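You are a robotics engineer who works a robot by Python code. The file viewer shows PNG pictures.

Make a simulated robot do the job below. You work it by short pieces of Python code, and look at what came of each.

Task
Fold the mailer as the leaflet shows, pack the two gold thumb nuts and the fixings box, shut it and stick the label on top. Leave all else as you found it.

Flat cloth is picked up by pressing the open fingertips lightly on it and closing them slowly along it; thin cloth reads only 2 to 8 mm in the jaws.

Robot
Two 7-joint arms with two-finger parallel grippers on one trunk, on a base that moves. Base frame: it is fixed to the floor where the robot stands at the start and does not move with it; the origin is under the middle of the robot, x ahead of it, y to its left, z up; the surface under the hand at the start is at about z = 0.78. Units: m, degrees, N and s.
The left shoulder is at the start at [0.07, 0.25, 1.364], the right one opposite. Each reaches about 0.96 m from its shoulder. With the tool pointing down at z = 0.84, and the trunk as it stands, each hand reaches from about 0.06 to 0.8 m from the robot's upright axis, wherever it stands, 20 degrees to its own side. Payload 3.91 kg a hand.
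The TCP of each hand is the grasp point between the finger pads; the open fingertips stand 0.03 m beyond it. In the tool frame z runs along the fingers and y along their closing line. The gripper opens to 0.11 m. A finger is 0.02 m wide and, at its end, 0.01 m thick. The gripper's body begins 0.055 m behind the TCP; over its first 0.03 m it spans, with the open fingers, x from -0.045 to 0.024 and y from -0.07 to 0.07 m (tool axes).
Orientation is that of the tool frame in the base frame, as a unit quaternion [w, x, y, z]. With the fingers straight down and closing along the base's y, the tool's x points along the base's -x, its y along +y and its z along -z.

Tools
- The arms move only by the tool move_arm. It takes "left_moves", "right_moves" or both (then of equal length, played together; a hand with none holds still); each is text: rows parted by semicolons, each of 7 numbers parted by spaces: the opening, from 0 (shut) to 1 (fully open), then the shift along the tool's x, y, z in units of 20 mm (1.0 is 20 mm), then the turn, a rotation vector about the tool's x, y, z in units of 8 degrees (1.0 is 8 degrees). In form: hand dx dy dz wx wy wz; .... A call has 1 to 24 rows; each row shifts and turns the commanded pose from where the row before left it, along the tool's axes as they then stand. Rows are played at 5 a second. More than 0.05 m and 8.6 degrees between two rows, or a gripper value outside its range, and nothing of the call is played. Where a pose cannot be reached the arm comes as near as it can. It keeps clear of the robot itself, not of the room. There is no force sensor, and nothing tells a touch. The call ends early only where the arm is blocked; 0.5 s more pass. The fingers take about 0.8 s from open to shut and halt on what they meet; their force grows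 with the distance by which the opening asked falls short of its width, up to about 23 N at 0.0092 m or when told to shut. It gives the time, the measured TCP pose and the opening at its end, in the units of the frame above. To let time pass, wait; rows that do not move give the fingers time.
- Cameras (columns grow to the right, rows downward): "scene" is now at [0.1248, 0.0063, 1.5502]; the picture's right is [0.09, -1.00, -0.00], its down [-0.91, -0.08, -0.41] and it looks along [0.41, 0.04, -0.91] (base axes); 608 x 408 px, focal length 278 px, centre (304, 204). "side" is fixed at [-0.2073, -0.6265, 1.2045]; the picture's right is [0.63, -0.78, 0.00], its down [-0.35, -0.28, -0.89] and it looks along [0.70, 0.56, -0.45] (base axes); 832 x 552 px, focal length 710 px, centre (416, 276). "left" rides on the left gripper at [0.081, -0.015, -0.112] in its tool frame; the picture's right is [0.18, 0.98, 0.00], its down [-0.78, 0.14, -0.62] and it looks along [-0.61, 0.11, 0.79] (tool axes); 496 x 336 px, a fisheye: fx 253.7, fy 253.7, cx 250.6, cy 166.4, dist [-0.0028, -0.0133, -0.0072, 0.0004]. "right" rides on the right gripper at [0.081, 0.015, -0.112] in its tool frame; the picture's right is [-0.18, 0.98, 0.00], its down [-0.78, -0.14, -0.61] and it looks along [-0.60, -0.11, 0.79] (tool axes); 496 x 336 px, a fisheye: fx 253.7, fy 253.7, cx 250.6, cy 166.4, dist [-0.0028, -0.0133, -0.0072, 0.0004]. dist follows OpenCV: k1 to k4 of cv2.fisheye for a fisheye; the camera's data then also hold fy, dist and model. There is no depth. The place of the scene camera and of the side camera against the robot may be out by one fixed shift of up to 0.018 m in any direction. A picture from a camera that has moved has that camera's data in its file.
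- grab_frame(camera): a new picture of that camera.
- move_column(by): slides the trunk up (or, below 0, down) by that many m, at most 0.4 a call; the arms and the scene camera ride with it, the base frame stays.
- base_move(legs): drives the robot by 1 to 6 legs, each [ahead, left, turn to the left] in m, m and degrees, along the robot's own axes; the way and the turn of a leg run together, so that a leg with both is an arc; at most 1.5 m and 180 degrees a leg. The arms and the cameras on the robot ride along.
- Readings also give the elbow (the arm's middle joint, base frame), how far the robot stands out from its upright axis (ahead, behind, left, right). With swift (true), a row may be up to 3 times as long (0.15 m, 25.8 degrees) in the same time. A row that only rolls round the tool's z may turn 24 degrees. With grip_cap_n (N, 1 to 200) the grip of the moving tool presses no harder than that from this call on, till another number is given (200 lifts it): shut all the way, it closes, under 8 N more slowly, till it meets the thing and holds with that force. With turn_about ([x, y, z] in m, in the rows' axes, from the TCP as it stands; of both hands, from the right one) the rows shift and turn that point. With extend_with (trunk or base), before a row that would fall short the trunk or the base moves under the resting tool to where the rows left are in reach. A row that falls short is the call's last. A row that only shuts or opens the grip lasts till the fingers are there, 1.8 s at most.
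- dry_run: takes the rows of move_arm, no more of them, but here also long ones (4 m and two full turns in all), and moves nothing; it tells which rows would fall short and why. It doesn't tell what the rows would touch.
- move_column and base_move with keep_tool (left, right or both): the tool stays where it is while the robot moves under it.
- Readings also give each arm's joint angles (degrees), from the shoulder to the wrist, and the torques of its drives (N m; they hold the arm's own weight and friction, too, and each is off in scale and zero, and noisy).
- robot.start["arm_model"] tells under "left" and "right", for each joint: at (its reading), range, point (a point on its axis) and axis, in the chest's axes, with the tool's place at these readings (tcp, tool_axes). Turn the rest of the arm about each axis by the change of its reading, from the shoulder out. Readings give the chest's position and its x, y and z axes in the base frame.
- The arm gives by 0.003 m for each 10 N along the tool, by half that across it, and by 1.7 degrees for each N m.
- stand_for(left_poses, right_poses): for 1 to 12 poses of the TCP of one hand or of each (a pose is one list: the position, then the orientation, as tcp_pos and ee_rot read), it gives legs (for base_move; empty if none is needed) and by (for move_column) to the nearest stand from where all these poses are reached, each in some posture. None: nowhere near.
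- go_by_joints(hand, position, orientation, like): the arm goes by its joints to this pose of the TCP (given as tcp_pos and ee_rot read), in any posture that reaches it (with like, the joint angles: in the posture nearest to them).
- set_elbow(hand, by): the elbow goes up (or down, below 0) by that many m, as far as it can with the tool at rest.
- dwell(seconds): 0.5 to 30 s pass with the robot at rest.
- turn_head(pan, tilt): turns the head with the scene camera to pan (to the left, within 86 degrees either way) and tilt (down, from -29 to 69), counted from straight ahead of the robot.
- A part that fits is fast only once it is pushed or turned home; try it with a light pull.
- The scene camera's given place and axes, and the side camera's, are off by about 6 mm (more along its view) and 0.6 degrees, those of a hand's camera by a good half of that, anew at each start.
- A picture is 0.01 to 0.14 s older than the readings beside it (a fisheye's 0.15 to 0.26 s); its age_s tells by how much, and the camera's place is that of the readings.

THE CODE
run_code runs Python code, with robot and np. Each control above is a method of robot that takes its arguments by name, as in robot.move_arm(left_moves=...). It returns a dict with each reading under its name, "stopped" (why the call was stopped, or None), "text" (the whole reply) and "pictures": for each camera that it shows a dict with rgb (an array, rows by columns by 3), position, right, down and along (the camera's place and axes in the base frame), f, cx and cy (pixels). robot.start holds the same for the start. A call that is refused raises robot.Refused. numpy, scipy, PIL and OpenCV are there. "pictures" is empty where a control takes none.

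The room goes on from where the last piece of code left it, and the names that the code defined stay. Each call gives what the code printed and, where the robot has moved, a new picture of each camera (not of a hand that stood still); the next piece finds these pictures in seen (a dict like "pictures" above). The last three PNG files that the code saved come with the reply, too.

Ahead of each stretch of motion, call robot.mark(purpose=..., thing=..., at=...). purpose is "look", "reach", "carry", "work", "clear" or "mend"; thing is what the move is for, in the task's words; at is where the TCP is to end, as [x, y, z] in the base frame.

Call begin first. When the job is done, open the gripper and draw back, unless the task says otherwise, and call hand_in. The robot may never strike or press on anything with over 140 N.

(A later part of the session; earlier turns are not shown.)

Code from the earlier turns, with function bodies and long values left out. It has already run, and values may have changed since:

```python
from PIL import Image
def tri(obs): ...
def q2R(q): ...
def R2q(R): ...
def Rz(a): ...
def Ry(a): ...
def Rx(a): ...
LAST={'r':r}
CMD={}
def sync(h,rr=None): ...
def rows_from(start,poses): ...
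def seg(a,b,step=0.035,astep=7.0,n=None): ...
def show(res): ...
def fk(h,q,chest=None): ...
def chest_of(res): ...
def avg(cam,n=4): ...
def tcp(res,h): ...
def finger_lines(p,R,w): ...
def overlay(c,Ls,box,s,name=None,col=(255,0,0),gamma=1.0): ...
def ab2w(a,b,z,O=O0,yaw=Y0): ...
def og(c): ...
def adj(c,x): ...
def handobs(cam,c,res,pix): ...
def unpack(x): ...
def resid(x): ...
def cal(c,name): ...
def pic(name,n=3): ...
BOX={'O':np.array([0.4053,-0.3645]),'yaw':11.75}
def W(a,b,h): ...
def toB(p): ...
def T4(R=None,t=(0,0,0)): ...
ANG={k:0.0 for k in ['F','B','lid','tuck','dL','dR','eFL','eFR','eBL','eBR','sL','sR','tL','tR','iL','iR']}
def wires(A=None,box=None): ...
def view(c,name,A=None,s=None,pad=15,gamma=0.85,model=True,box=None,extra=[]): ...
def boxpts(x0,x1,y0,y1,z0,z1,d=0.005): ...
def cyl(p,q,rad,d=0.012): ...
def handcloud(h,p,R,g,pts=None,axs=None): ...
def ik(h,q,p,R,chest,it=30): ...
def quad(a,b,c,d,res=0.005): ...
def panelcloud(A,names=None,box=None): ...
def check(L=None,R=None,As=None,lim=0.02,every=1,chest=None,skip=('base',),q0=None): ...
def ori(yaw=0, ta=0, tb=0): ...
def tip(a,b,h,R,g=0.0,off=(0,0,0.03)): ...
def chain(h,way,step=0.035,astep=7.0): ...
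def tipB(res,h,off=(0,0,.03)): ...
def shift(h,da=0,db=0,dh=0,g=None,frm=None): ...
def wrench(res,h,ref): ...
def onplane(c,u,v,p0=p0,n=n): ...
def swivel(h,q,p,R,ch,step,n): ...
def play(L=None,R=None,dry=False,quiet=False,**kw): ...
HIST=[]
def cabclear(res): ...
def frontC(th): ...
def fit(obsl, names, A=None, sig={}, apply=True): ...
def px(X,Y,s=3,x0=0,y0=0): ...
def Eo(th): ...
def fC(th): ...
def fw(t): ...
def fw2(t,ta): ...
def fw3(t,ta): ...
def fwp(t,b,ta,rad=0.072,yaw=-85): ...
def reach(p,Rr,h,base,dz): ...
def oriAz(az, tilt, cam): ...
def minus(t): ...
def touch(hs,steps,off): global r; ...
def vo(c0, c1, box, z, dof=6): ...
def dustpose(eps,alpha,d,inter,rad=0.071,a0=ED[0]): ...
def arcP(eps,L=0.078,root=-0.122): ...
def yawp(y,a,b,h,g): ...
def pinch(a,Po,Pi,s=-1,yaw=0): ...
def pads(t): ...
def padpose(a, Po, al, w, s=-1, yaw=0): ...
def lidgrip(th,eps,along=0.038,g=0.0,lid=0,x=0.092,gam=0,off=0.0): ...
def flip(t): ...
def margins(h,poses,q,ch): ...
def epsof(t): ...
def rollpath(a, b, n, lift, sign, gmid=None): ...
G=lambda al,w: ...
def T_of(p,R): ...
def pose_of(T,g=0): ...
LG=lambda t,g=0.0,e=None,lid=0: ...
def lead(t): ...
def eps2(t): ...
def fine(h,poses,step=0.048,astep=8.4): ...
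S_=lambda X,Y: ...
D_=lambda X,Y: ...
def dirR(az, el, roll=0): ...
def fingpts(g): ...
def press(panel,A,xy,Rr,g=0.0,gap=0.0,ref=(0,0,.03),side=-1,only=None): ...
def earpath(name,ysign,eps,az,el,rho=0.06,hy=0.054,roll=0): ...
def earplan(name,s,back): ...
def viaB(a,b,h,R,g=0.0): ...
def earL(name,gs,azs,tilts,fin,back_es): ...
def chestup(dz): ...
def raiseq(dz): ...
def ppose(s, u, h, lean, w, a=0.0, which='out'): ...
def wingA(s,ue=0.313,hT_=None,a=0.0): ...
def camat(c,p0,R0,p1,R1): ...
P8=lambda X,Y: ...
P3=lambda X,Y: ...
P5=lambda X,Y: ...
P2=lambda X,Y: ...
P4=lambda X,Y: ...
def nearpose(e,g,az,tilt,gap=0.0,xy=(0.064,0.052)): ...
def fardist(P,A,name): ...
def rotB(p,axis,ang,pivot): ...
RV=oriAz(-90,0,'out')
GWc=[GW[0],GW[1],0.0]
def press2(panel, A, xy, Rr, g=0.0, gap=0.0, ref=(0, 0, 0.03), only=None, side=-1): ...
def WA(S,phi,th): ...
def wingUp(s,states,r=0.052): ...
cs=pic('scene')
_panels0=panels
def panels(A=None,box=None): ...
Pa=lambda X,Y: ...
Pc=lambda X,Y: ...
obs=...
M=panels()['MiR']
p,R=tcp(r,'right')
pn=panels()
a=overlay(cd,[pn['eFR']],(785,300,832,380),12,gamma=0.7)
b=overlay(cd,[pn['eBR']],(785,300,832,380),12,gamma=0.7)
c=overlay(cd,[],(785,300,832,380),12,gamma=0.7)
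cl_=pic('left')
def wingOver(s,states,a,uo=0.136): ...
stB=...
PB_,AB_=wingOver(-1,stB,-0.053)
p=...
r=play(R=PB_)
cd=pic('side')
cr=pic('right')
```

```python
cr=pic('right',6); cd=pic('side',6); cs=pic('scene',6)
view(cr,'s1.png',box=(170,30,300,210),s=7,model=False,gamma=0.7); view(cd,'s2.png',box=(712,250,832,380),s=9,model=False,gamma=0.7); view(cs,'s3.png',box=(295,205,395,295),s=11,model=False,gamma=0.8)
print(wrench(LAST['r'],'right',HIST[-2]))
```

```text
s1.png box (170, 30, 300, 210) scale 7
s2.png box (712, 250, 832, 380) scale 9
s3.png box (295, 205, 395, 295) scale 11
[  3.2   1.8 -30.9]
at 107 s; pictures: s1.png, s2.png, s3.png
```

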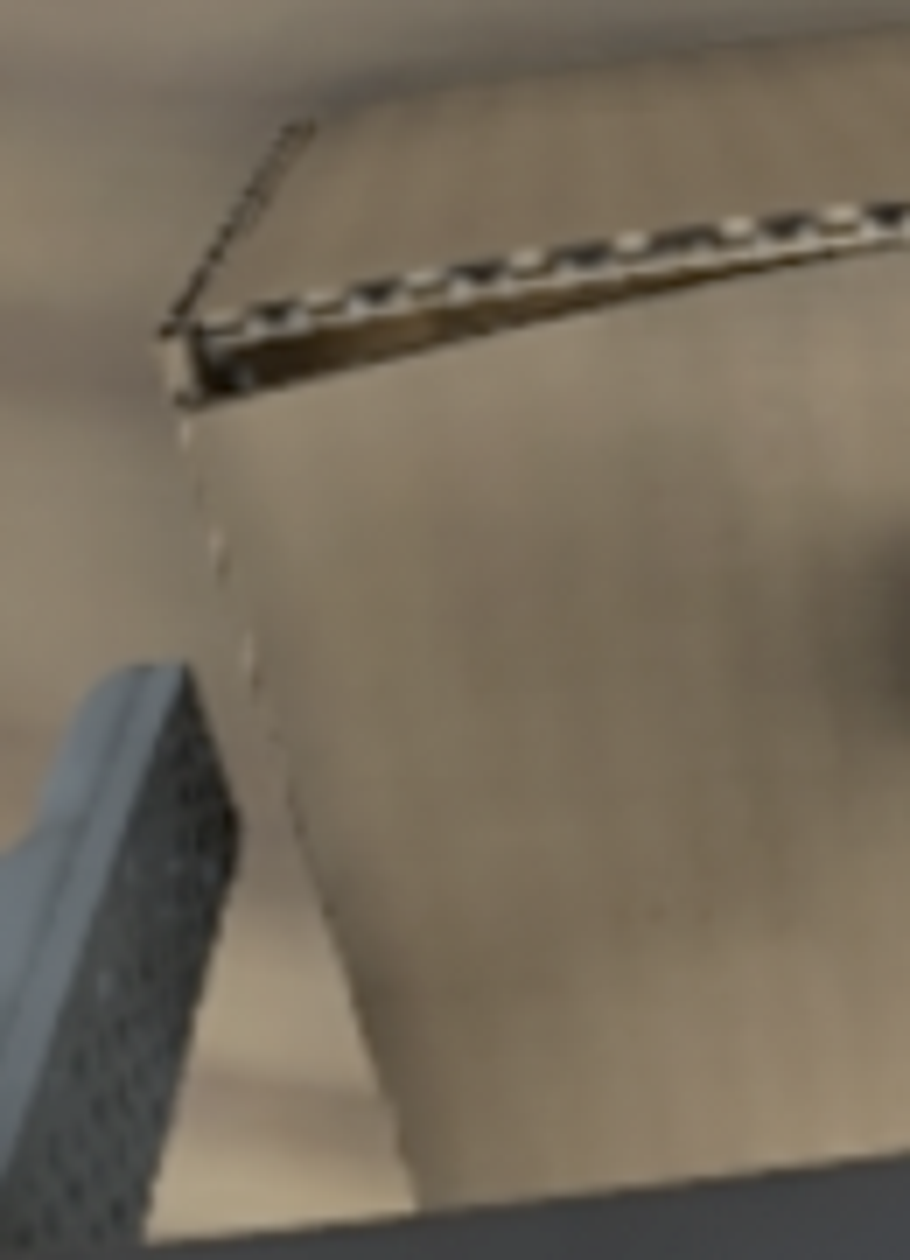

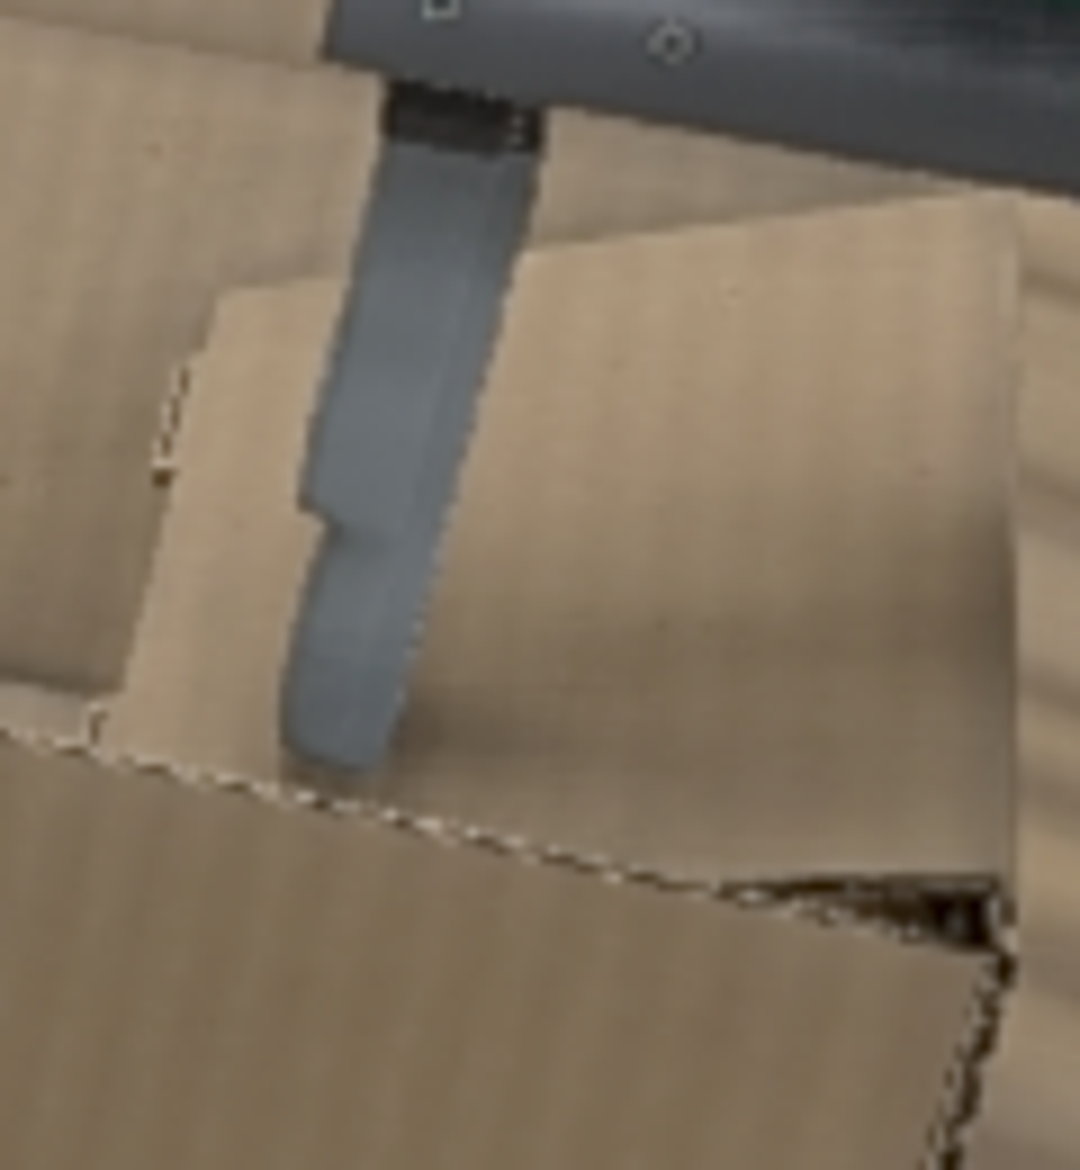

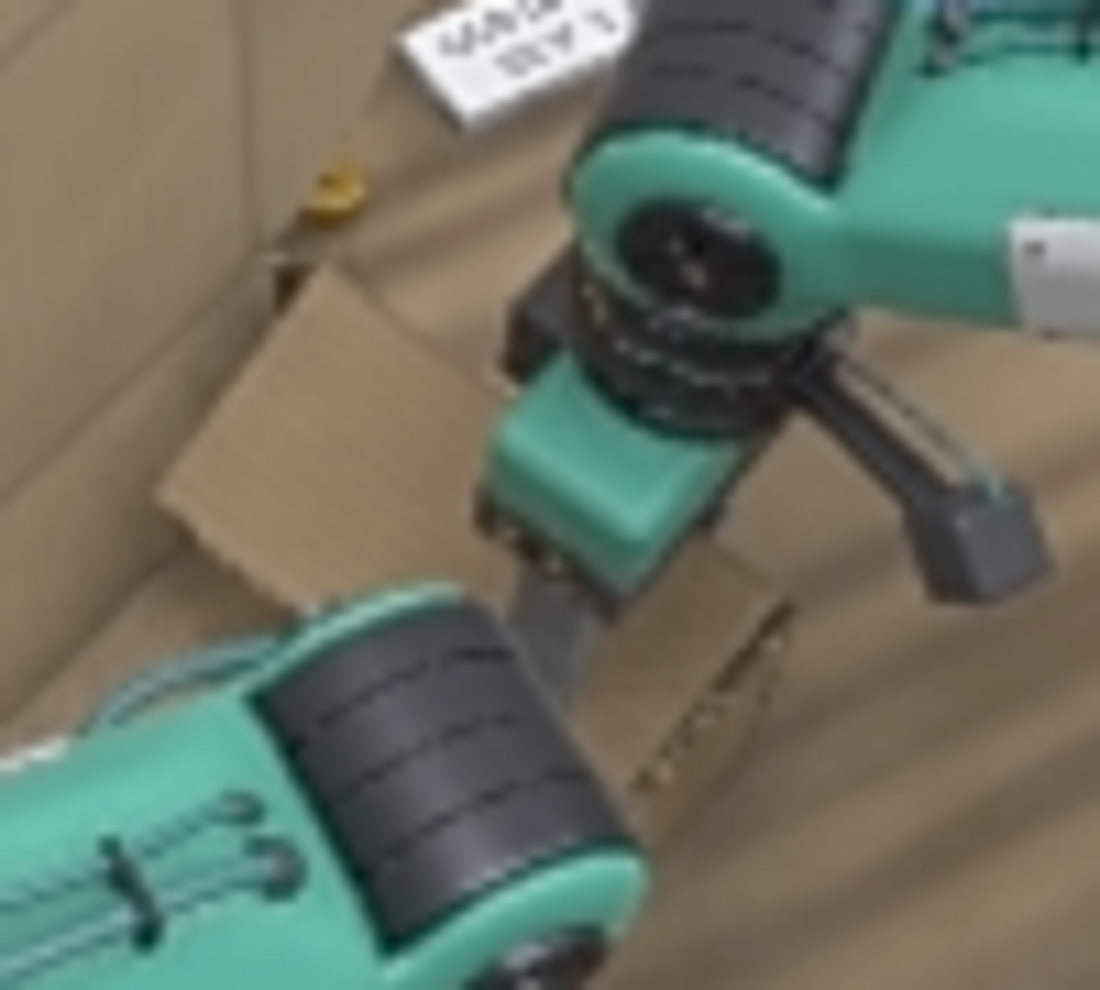

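```python
ANG.update({'tR':5,'iR':97})
Rr_=shift('right',dh=0.021,db=0.001)
L1=chain('left',[[GWc[0],GWc[1],0.3],shift('left',dh=0.03,da=-0.003,g=0.45),tip(-0.08,0.075,0.112,RV,0.6),tip(-0.03,0.112,0.115,RV,0.9),tip(0.0,0.129,0.102,RV,1.0)],step=0.035)
qq=check(L=L1,R=[Rr_],As={'F':83},lim=0.02)
LD=[tip(0,0.129,h,RV,w/0.11) for h,w in [(0.093,0.11),(0.0905,0.1),(0.088,0.089),(0.0855,0.078),(0.082,0.068),(0.0785,0.06)]]
qq=check(L=LD[-1:],R=[Rr_],As={'F':90,'B':90},lim=0.02,q0=qq)
robot.mark(purpose='mend',thing='mailer: ease the inner panel, left hand to the tops of the left corner tabs',at=L1[-1][0].tolist())
r=play(L=[CMD['left']]*2+fine('left',L1),R=[shift('right',dh=0.011),Rr_])
cd=pic('side'); cl_=pic('left'); ANG['F']=83
view(cd,'s1.png',A={'dz':-2}); view(cl_,'s3.png',A={'dz':-2},box=(0,0,496,260),s=3);
```

```text
left q [ 46.   6. -88.  87.  46. -85.  19.] elbow [0.489 0.077 1.149]
right q [ 34.  52. -68.  98.  54. -72.  17.] elbow [ 0.145 -0.687  1.216]
left fing - F 11mm@0; right fing - eFR 7mm@0; right fing - sR 4mm@0; right fing - tR 4mm@0; right fing - iR 3mm@0; left fing - eBL 9mm@7; left fing - eFL 14mm@7
left q [ 45.   5. -89.  84.  45. -83.  18.] elbow [0.482 0.075 1.142]
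right q [ 34.  52. -68.  98.  54. -72.  17.] elbow [ 0.145 -0.687  1.216]
left fing - eFL 1mm@0; left fing - eBL 1mm@0; left body - lid 2mm@0; left body - dL 2mm@0; left arm - lid 9mm@0; left arm - tuck 6mm@0; left arm - dL 9mm@0; right fing - eFR 7mm@0; right fing - sR 4mm@0; right fing - tR 4mm@0; right fing - iR 3mm@0
t 110.1 chest z 1.4238
left [ 0.4563 -0.2871  0.9177] err mm [0.2 2.5 2.1] deg [-0.2  0.1 -0.1] w 0.1097 q [45.6, 6.6, -88.0, 89.4, 45.8, -86.2, 19.7] elb [0.4942, 0.0846, 1.1452] tq [16.9, -5.53, 6.95, 5.31, -0.09, -0.18, 0.05]
right [ 0.4544 -0.5283  0.8979] err mm [-0.8 -0.6 -1. ] deg [-0.2 -0.4 -0.2] w 0.0657 q [33.5, 53.5, -67.3, 99.8, 53.4, -71.3, 18.5] elb [0.1424, -0.6902, 1.2215] tq [15.5, 11.43, 11.77, 3.31, 0.62, -0.27, -0.18]
s1.png box (372, 1, 832, 449) scale 2
s3.png box (0, 0, 496, 260) scale 3
at 110 s; pictures: scene, right, left, side, s1.png, s3.png
```

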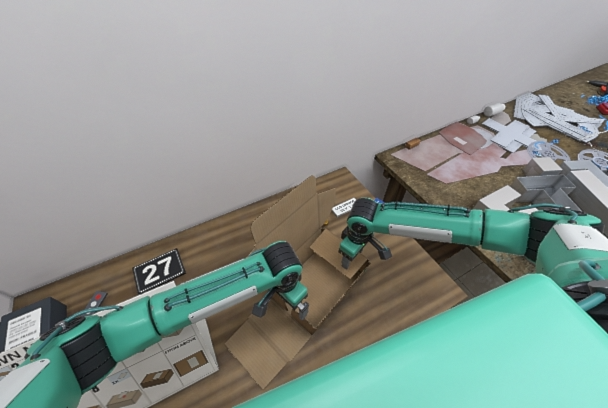

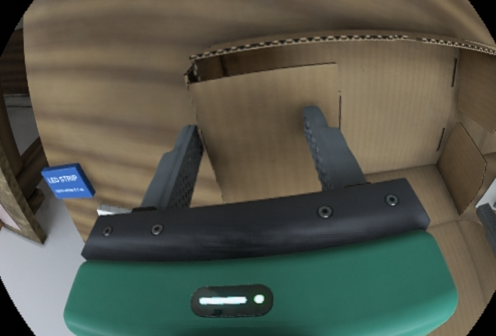

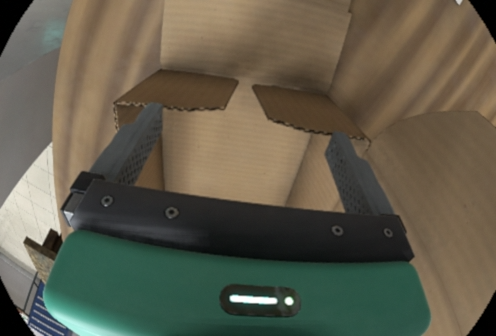

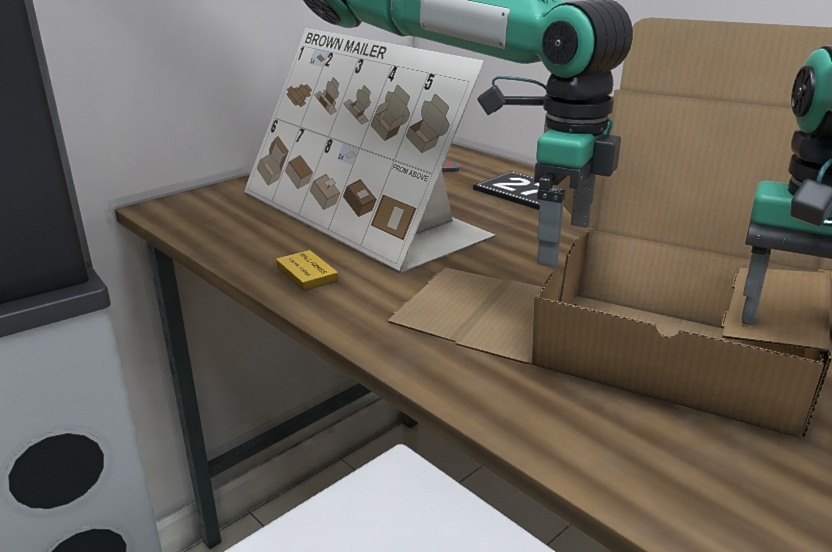

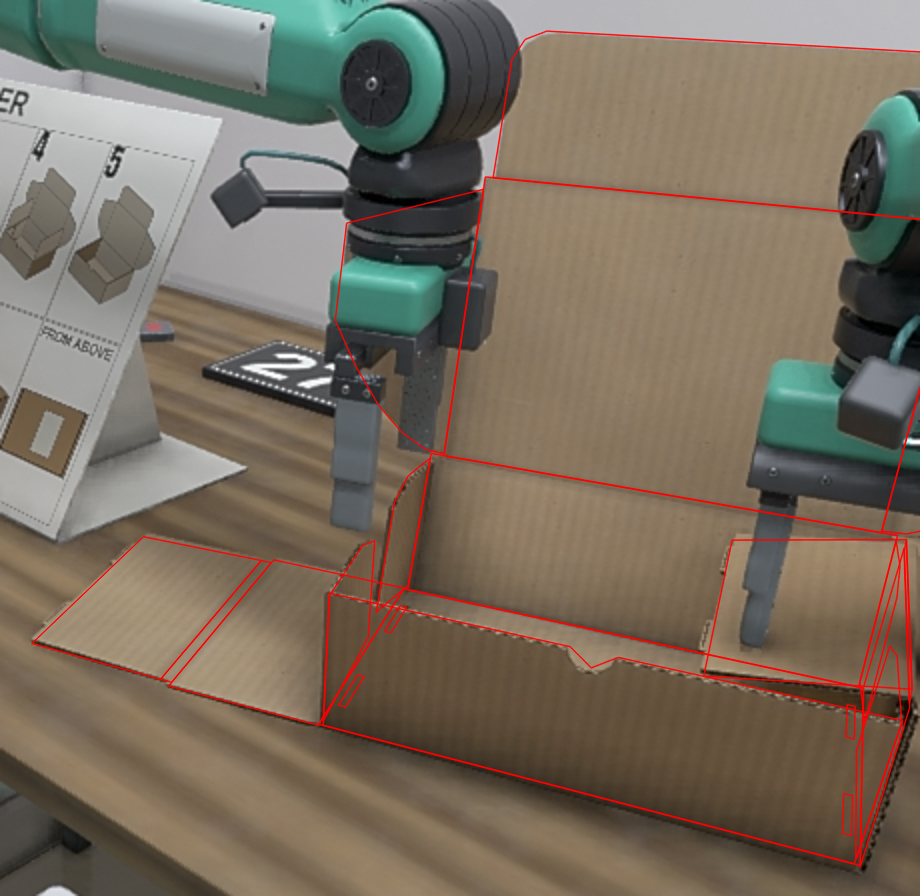

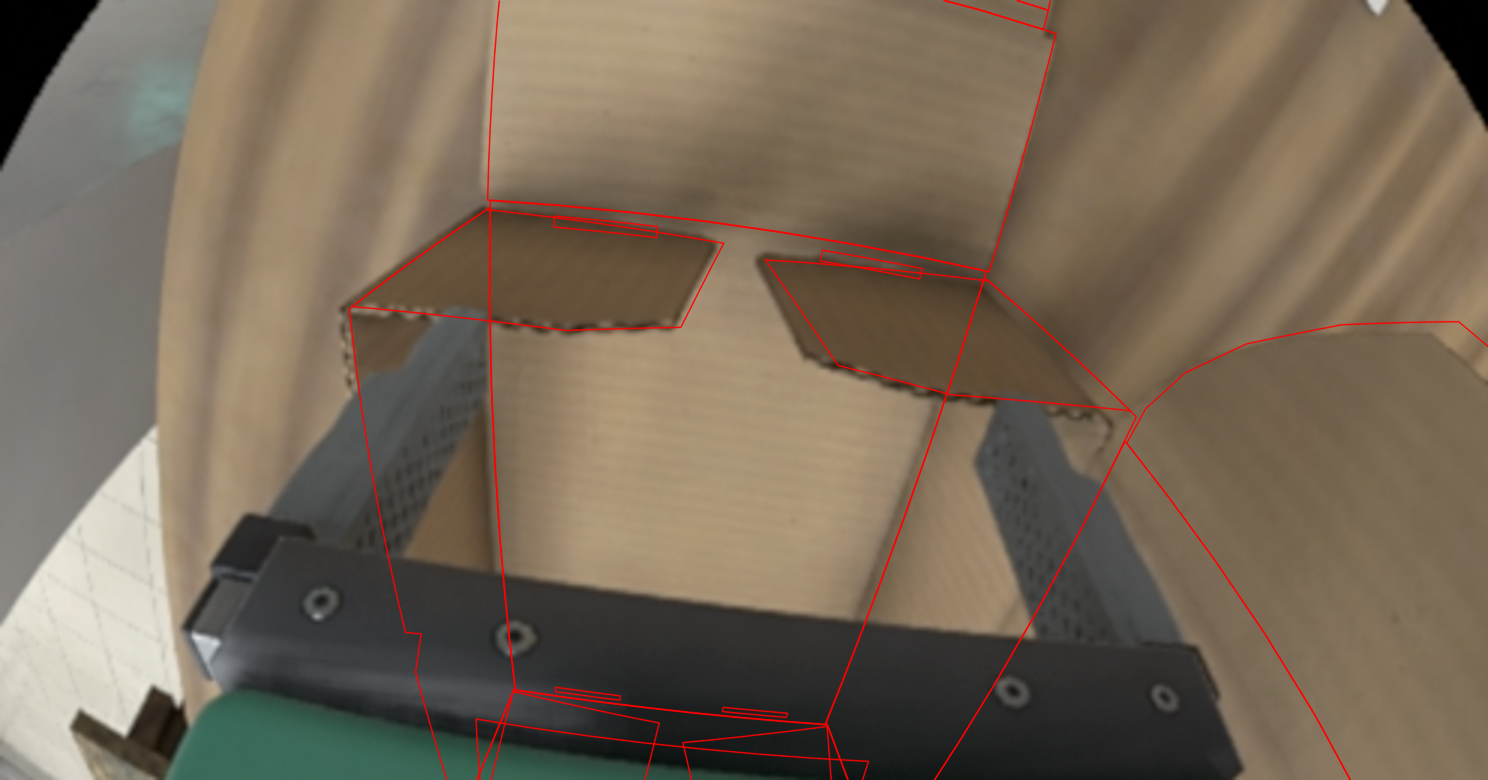

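```python
cr=pic('right'); P2=lambda X,Y: px(X,Y,2,372,1); ANG['dz']=-1.5
obs=[(cl_,'eBL',(0.082,-0.07),P3(803,357)),(cl_,'eFL',(0.082,0.07),P3(680,328)),(cl_,'eFL',(0,0.086),P3(343,310)),(cl_,'eBL',(0,-0.086),P3(1110,418)),
 (cl_,'base',(-.0865,.1325),P3(484,203)),(cl_,'base',(.0865,.1325),P3(985,273)),(cl_,'sL',(0.0885,-0.0875),P3(1052,36)),
 (cd,'base',(-.0865,-.1325),P2(866,869)),(cd,'base',(-.0865,.1325),P2(320,724)),(cd,'iL',(0.085,0.0805),P2(33,642)),(cd,'F',(0.0875,-0.13),P2(326,594)),(cd,'lid',(0.169,0.122),P2(486,177)),
 (cd,'iR',(0.085,-0.0805),P2(704,672)),(cd,'iR',(0.085,0.0805),P2(734,535)),(cd,'sR',(0.0885,-0.0875),P2(914,710)),
 (cr,'iR',(0.085,-0.0805),np.array([337.,63.])),(cr,'sR',(0.0885,-0.0875),np.array([185.,76.])),(cr,'F',(0.0875,0.13),np.array([192.,58.]))]
fit(obs,['x','y','yaw','F','B','lid','sR','iR','eFL','eBL'])
ANG['dz']=0
print('left tip',tipB(LAST['r'],'left').round(4),'cmd',toB(CMD['left'][0]).round(4)); print('right pads',pads(CMD['right']))
view(cr,'s2.png',A={'dz':-1.5},box=(100,0,496,260),s=4);
```

```text
{'x': np.float64(-4.5), 'y': np.float64(-2.1), 'yaw': np.float64(-1.1), 'F': np.float64(0.2), 'B': np.float64(3.4), 'lid': np.float64(-1.8), 'sR': np.float64(-0.6), 'iR': np.float64(-2.9), 'eFL': np.float64(-0.3), 'eBL': np.float64(-0.3)} res [ 0.5  0.1 -2.9 -0.1  0.2 -2.1 -1.5 -0.  -0.3 -1.6 -2.3  1.2  0.   1.3
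 -3.8  1.9 -2.   0.4 -0.7 -0.3  0.2 -0.4  0.1  0.3 -0.3 -0.6  1.9  0.3
 -1.8  2.4 -2.4  1.8  2.6  0.5 -2.3  1.2]
{'O': array([ 0.47986862, -0.41752498]), 'yaw': np.float64(11.576728103252917)} {'F': 83, 'B': 79, 'lid': 6, 'tuck': -3, 'dR': 3, 'eFL': 90, 'eFR': 92, 'eBL': 90, 'eBR': 91, 'sR': 89, 'tR': 5, 'iR': 94, 'dz': -2}
left tip [0.003  0.1324 0.1041] cmd [0.0024 0.1301 0.132 ]
right pads [array([-0.0456, -0.136 ,  0.0853]), array([-0.0469, -0.07  ,  0.0853])]
s2.png box (100, 0, 496, 260) scale 4
at 110 s; pictures: s2.png
```

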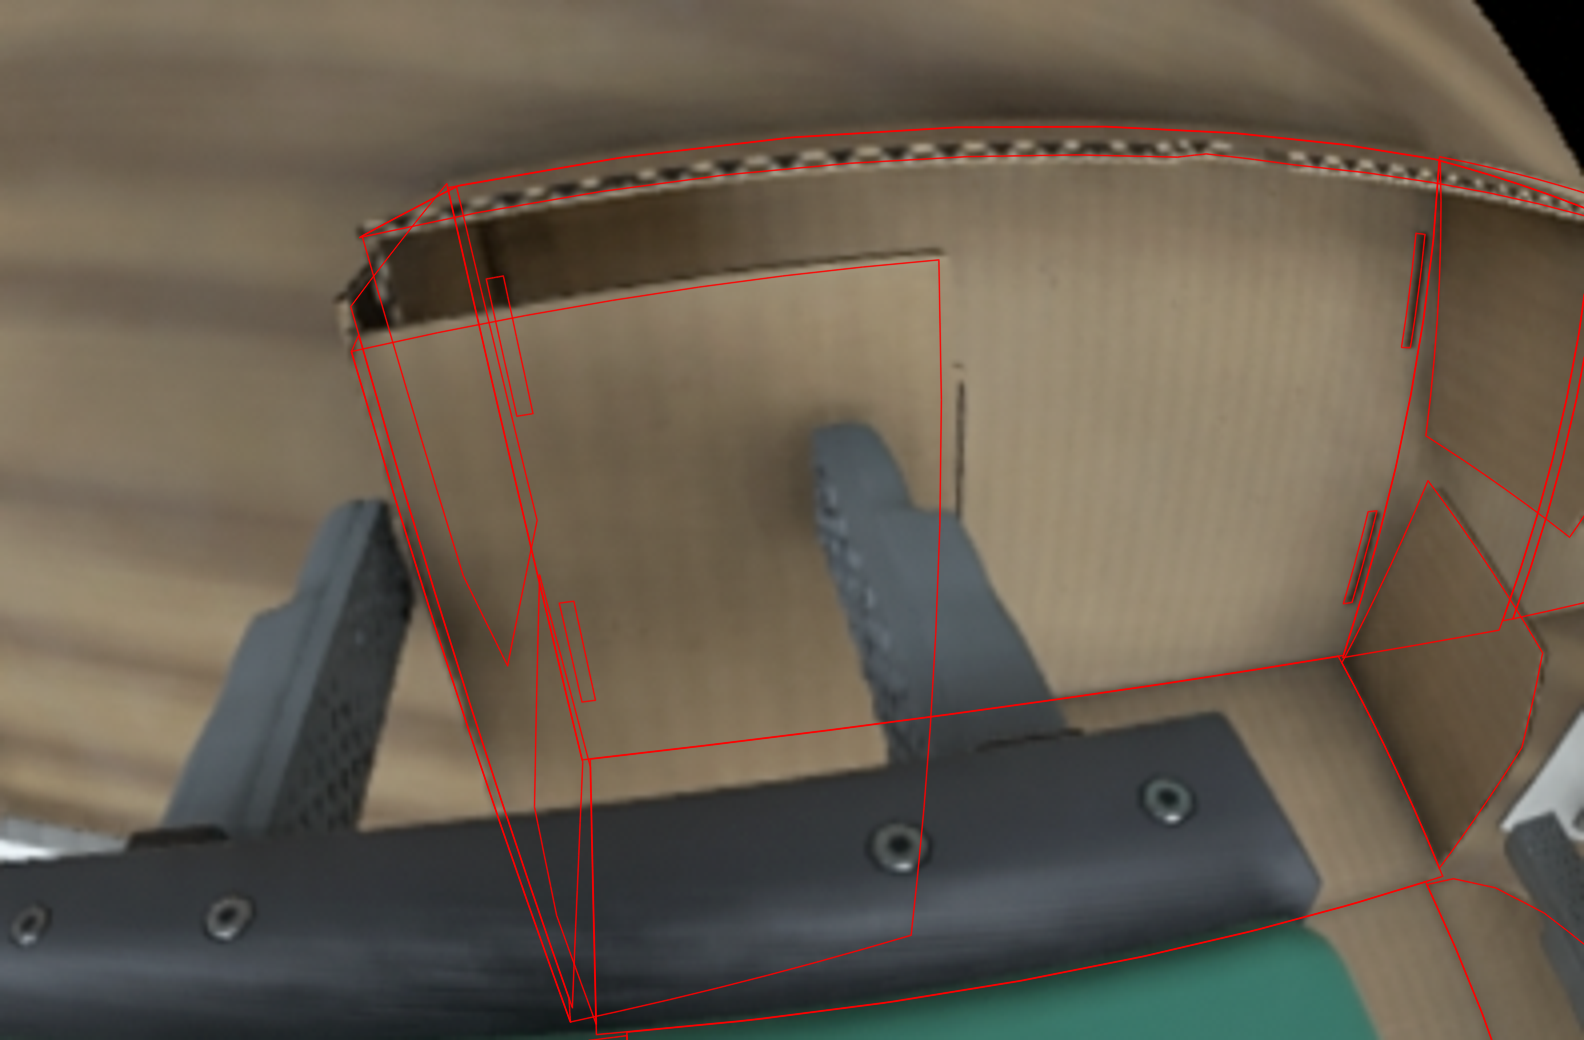

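```python
LD=[tip(0,0.1275,h,RV,w/0.11) for h,w in [(0.095,0.098),(0.0905,0.092),(0.0875,0.085),(0.085,0.077),(0.082,0.068),(0.0788,0.06)]]
robot.mark(purpose='work',thing='mailer: draw front and back walls upright and hold them',at=LD[-1][0].tolist())
Lfree=LAST['r']
r=play(L=LD+[LD[-1]]); print(wrench(r,'left',Lfree))
cd=pic('side'); cl_=pic('left'); cr=pic('right'); ANG.update({'F':89,'B':89})
view(cd,'s1.png',A={'dz':-1.5}); view(cl_,'s3.png',A={'dz':-1.5},box=(0,0,496,260),s=3); view(cr,'s2.png',A={'dz':-1.5},box=(100,0,496,260),s=3);
```

```text
t 111.5 chest z 1.4245
left [ 0.4526 -0.2929  0.8977] err mm [-1.7 -0.3  5.3] deg [-0.1 -0.1 -0.1] w 0.0583 q [44.4, 5.3, -88.8, 86.2, 44.5, -84.1, 19.0] elb [0.481, 0.0766, 1.1376] tq [12.49, -2.58, 3.21, 2.16, 0.07, 0.0, -0.02]
right [ 0.454  -0.5282  0.898 ] err mm [-1.2 -0.5 -0.9] deg [-0.2 -0.5 -0.2] w 0.0657 q [33.5, 53.4, -67.3, 99.7, 53.4, -71.3, 18.4] elb [0.1459, -0.69, 1.2186] tq [15.35, 11.28, 11.94, 3.87, 0.63, -0.21, -0.08]
[ -0.5  -0.4 -13.1]
s1.png box (372, 4, 832, 453) scale 2
s3.png box (0, 0, 496, 260) scale 3
s2.png box (100, 0, 496, 260) scale 3
at 112 s; pictures: scene, left, side, s1.png, s3.png, s2.png
```

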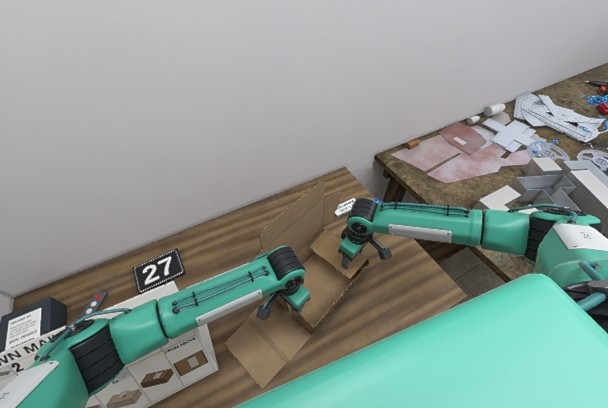

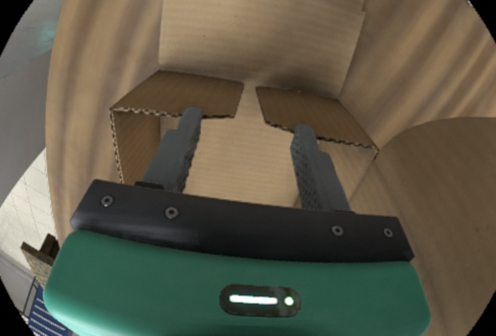

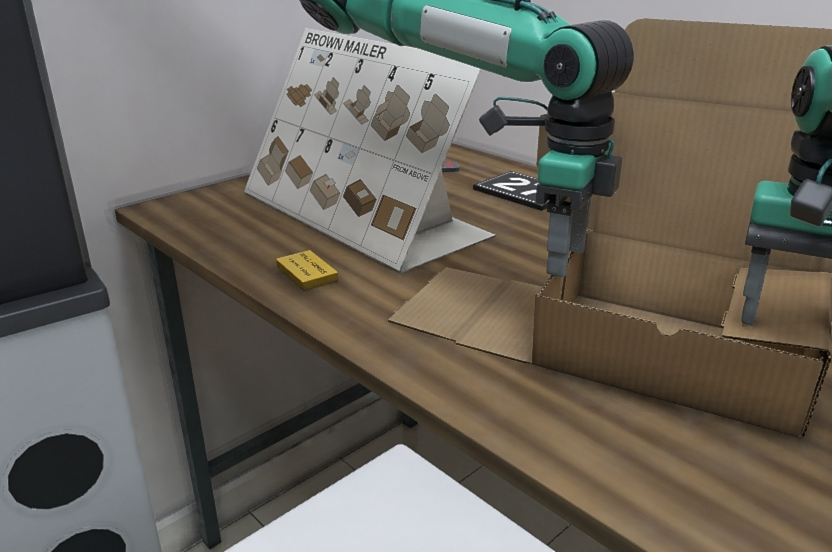

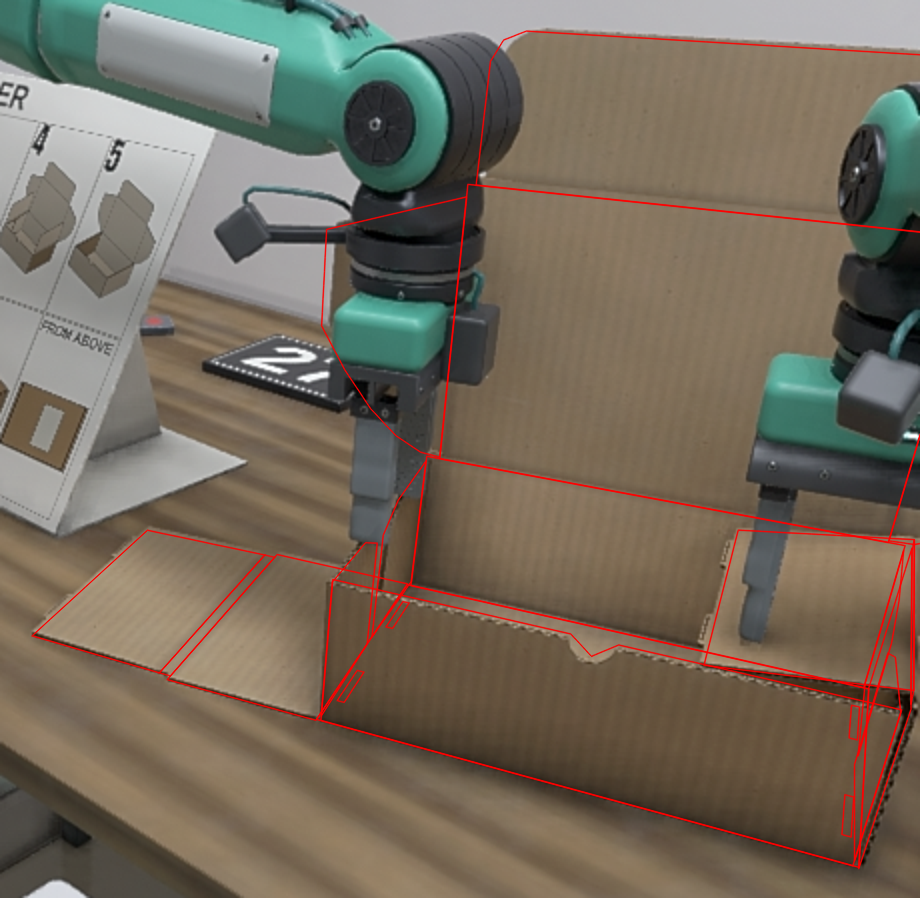

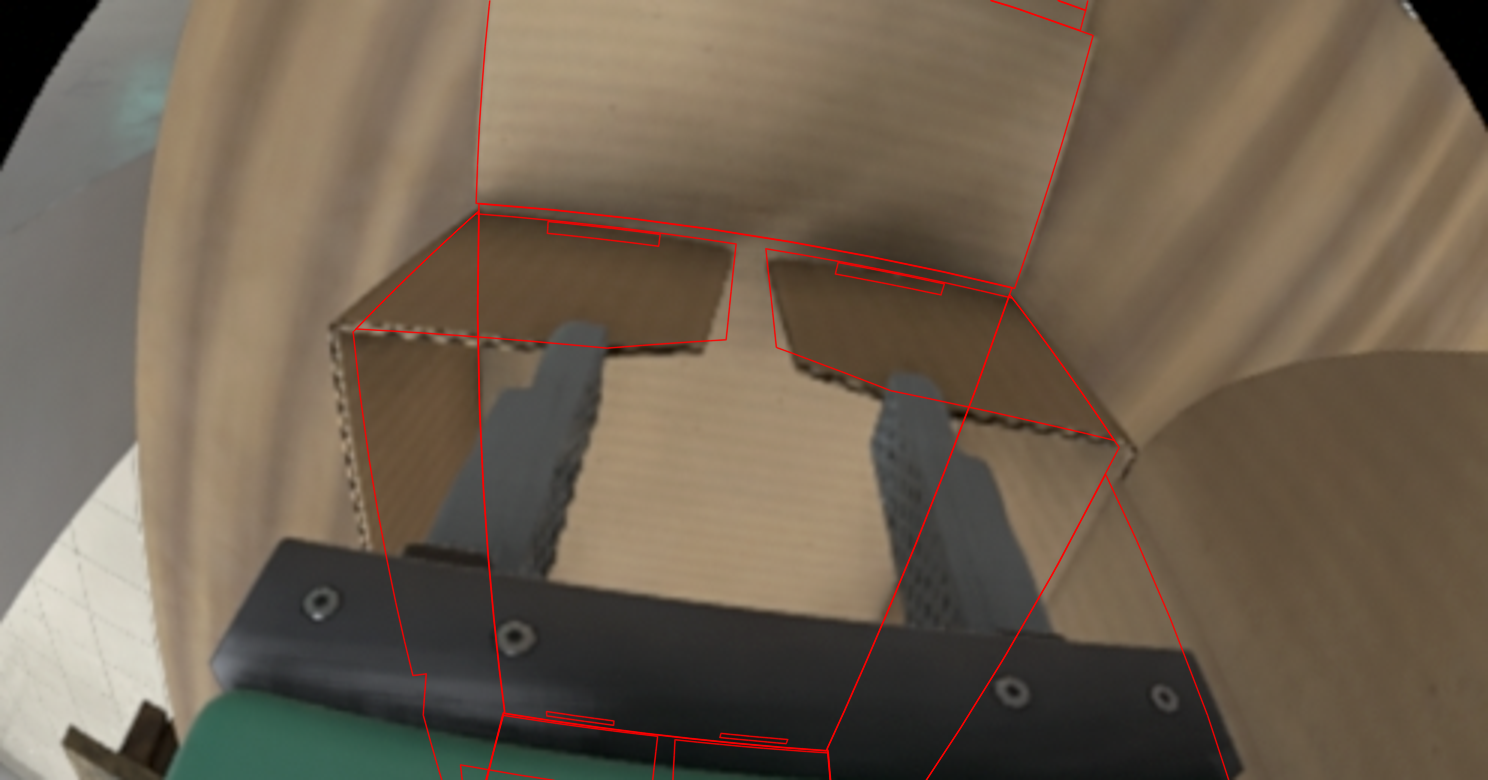

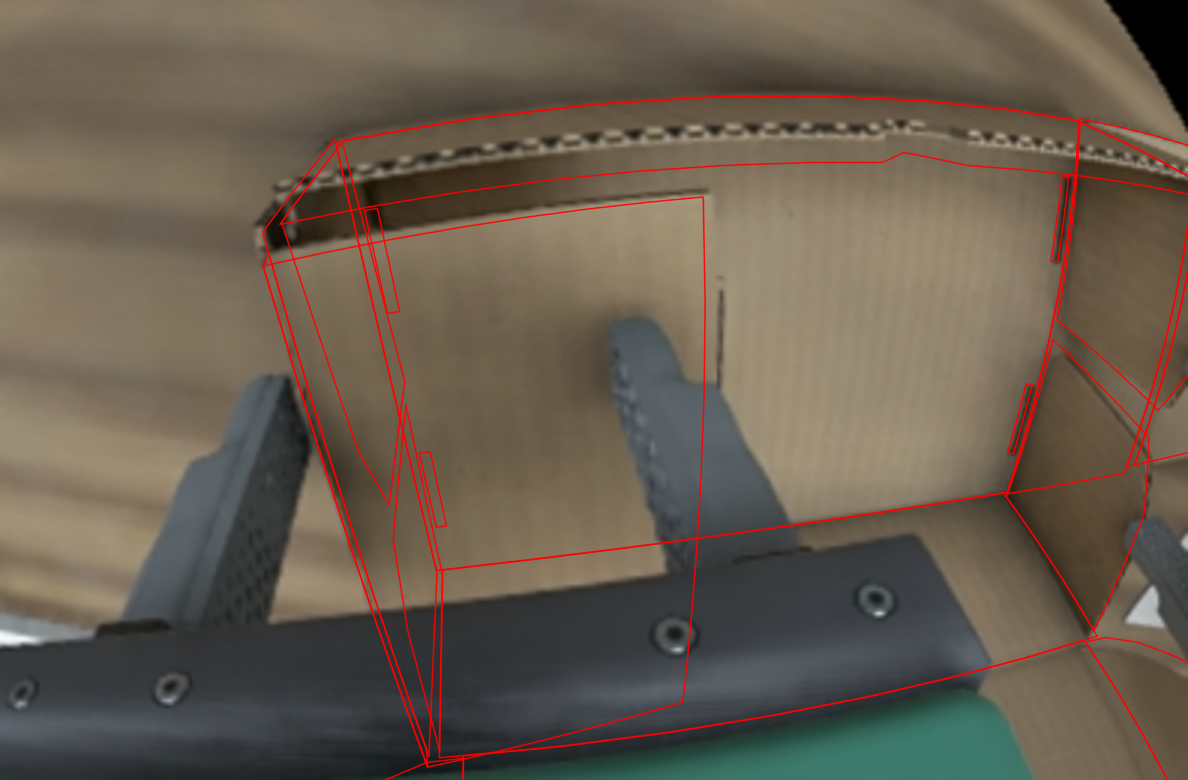

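```python
def wingOver(s,states,a):
    S='L' if s>0 else 'R'; P=[];A=[]
    for t1,th,r_,w in states:
        An={'s'+S:90,'t'+S:t1,'i'+S:th-t1}; g=w/0.11
        P.append(press2('i'+S,An,(r_,-s*a),ori(0),g,ref=(0,-s*w/2,0.03),only=-s)); A.append(An)
    return P,A
PB_,AB_=wingOver(-1,[(14,108,0.061,0.066),(24,118,0.062,0.063),(36,130,0.064,0.057)],-0.046)
for p in PB_: print(pads(p))
LD2=tip(0,0.1275,0.0775,RV,0.052/0.11)
Rfree=LAST['r']
robot.mark(purpose='work',thing='mailer: roll right inner panel down',at=PB_[-1][0].tolist())
r=play(L=[LD2],R=[CMD['right']]*2+PB_); print(wrench(r,'left',Lfree),wrench(r,'right',Rfree))
cd=pic('side'); cl_=pic('left'); cr=pic('right'); ANG.update({'F':88,'B':88,**AB_[-1]})
view(cd,'s1.png',A={'dz':-1.5},box=(660,170,832,460),s=4); view(cl_,'s3.png',A={'dz':-1.5},box=(0,0,496,260),s=3); view(cr,'s2.png',A={'dz':-1.5},box=(100,0,496,260),s=3);
```

```text
[array([-0.046 , -0.1384,  0.0754]), array([-0.046 , -0.0724,  0.0754])]
[array([-0.046 , -0.1373,  0.0646]), array([-0.046 , -0.0743,  0.0646])]
[array([-0.046 , -0.1356,  0.0517]), array([-0.046 , -0.0786,  0.0517])]
t 113.5 chest z 1.4243
left [ 0.4522 -0.292   0.8956] err mm [-2.1  0.6  4.5] deg [-0.1 -0.1 -0.1] w 0.0509 q [44.2, 5.4, -88.9, 86.1, 44.4, -83.8, 18.9] elb [0.4863, 0.0747, 1.1393] tq [13.43, -2.7, 4.07, 2.83, -0.07, 0.01, -0.02]
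right [ 0.4563 -0.5332  0.8648] err mm [ 0.  -1.6 -0.5] deg [ 0.  -0.2  0. ] w 0.0572 q [32.0, 51.1, -67.7, 94.3, 52.6, -68.1, 16.9] elb [0.1482, -0.6804, 1.2029] tq [16.06, 10.78, 11.26, 2.44, 0.49, -0.07, -0.11]
[ -0.   -0.5 -10.9] [ 1.5 -0.9 -2.7]
s1.png box (660, 170, 832, 460) scale 4
s3.png box (0, 0, 496, 260) scale 3
s2.png box (100, 0, 496, 260) scale 3
at 114 s; pictures: scene, right, left, side, s1.png, s3.png, s2.png
```

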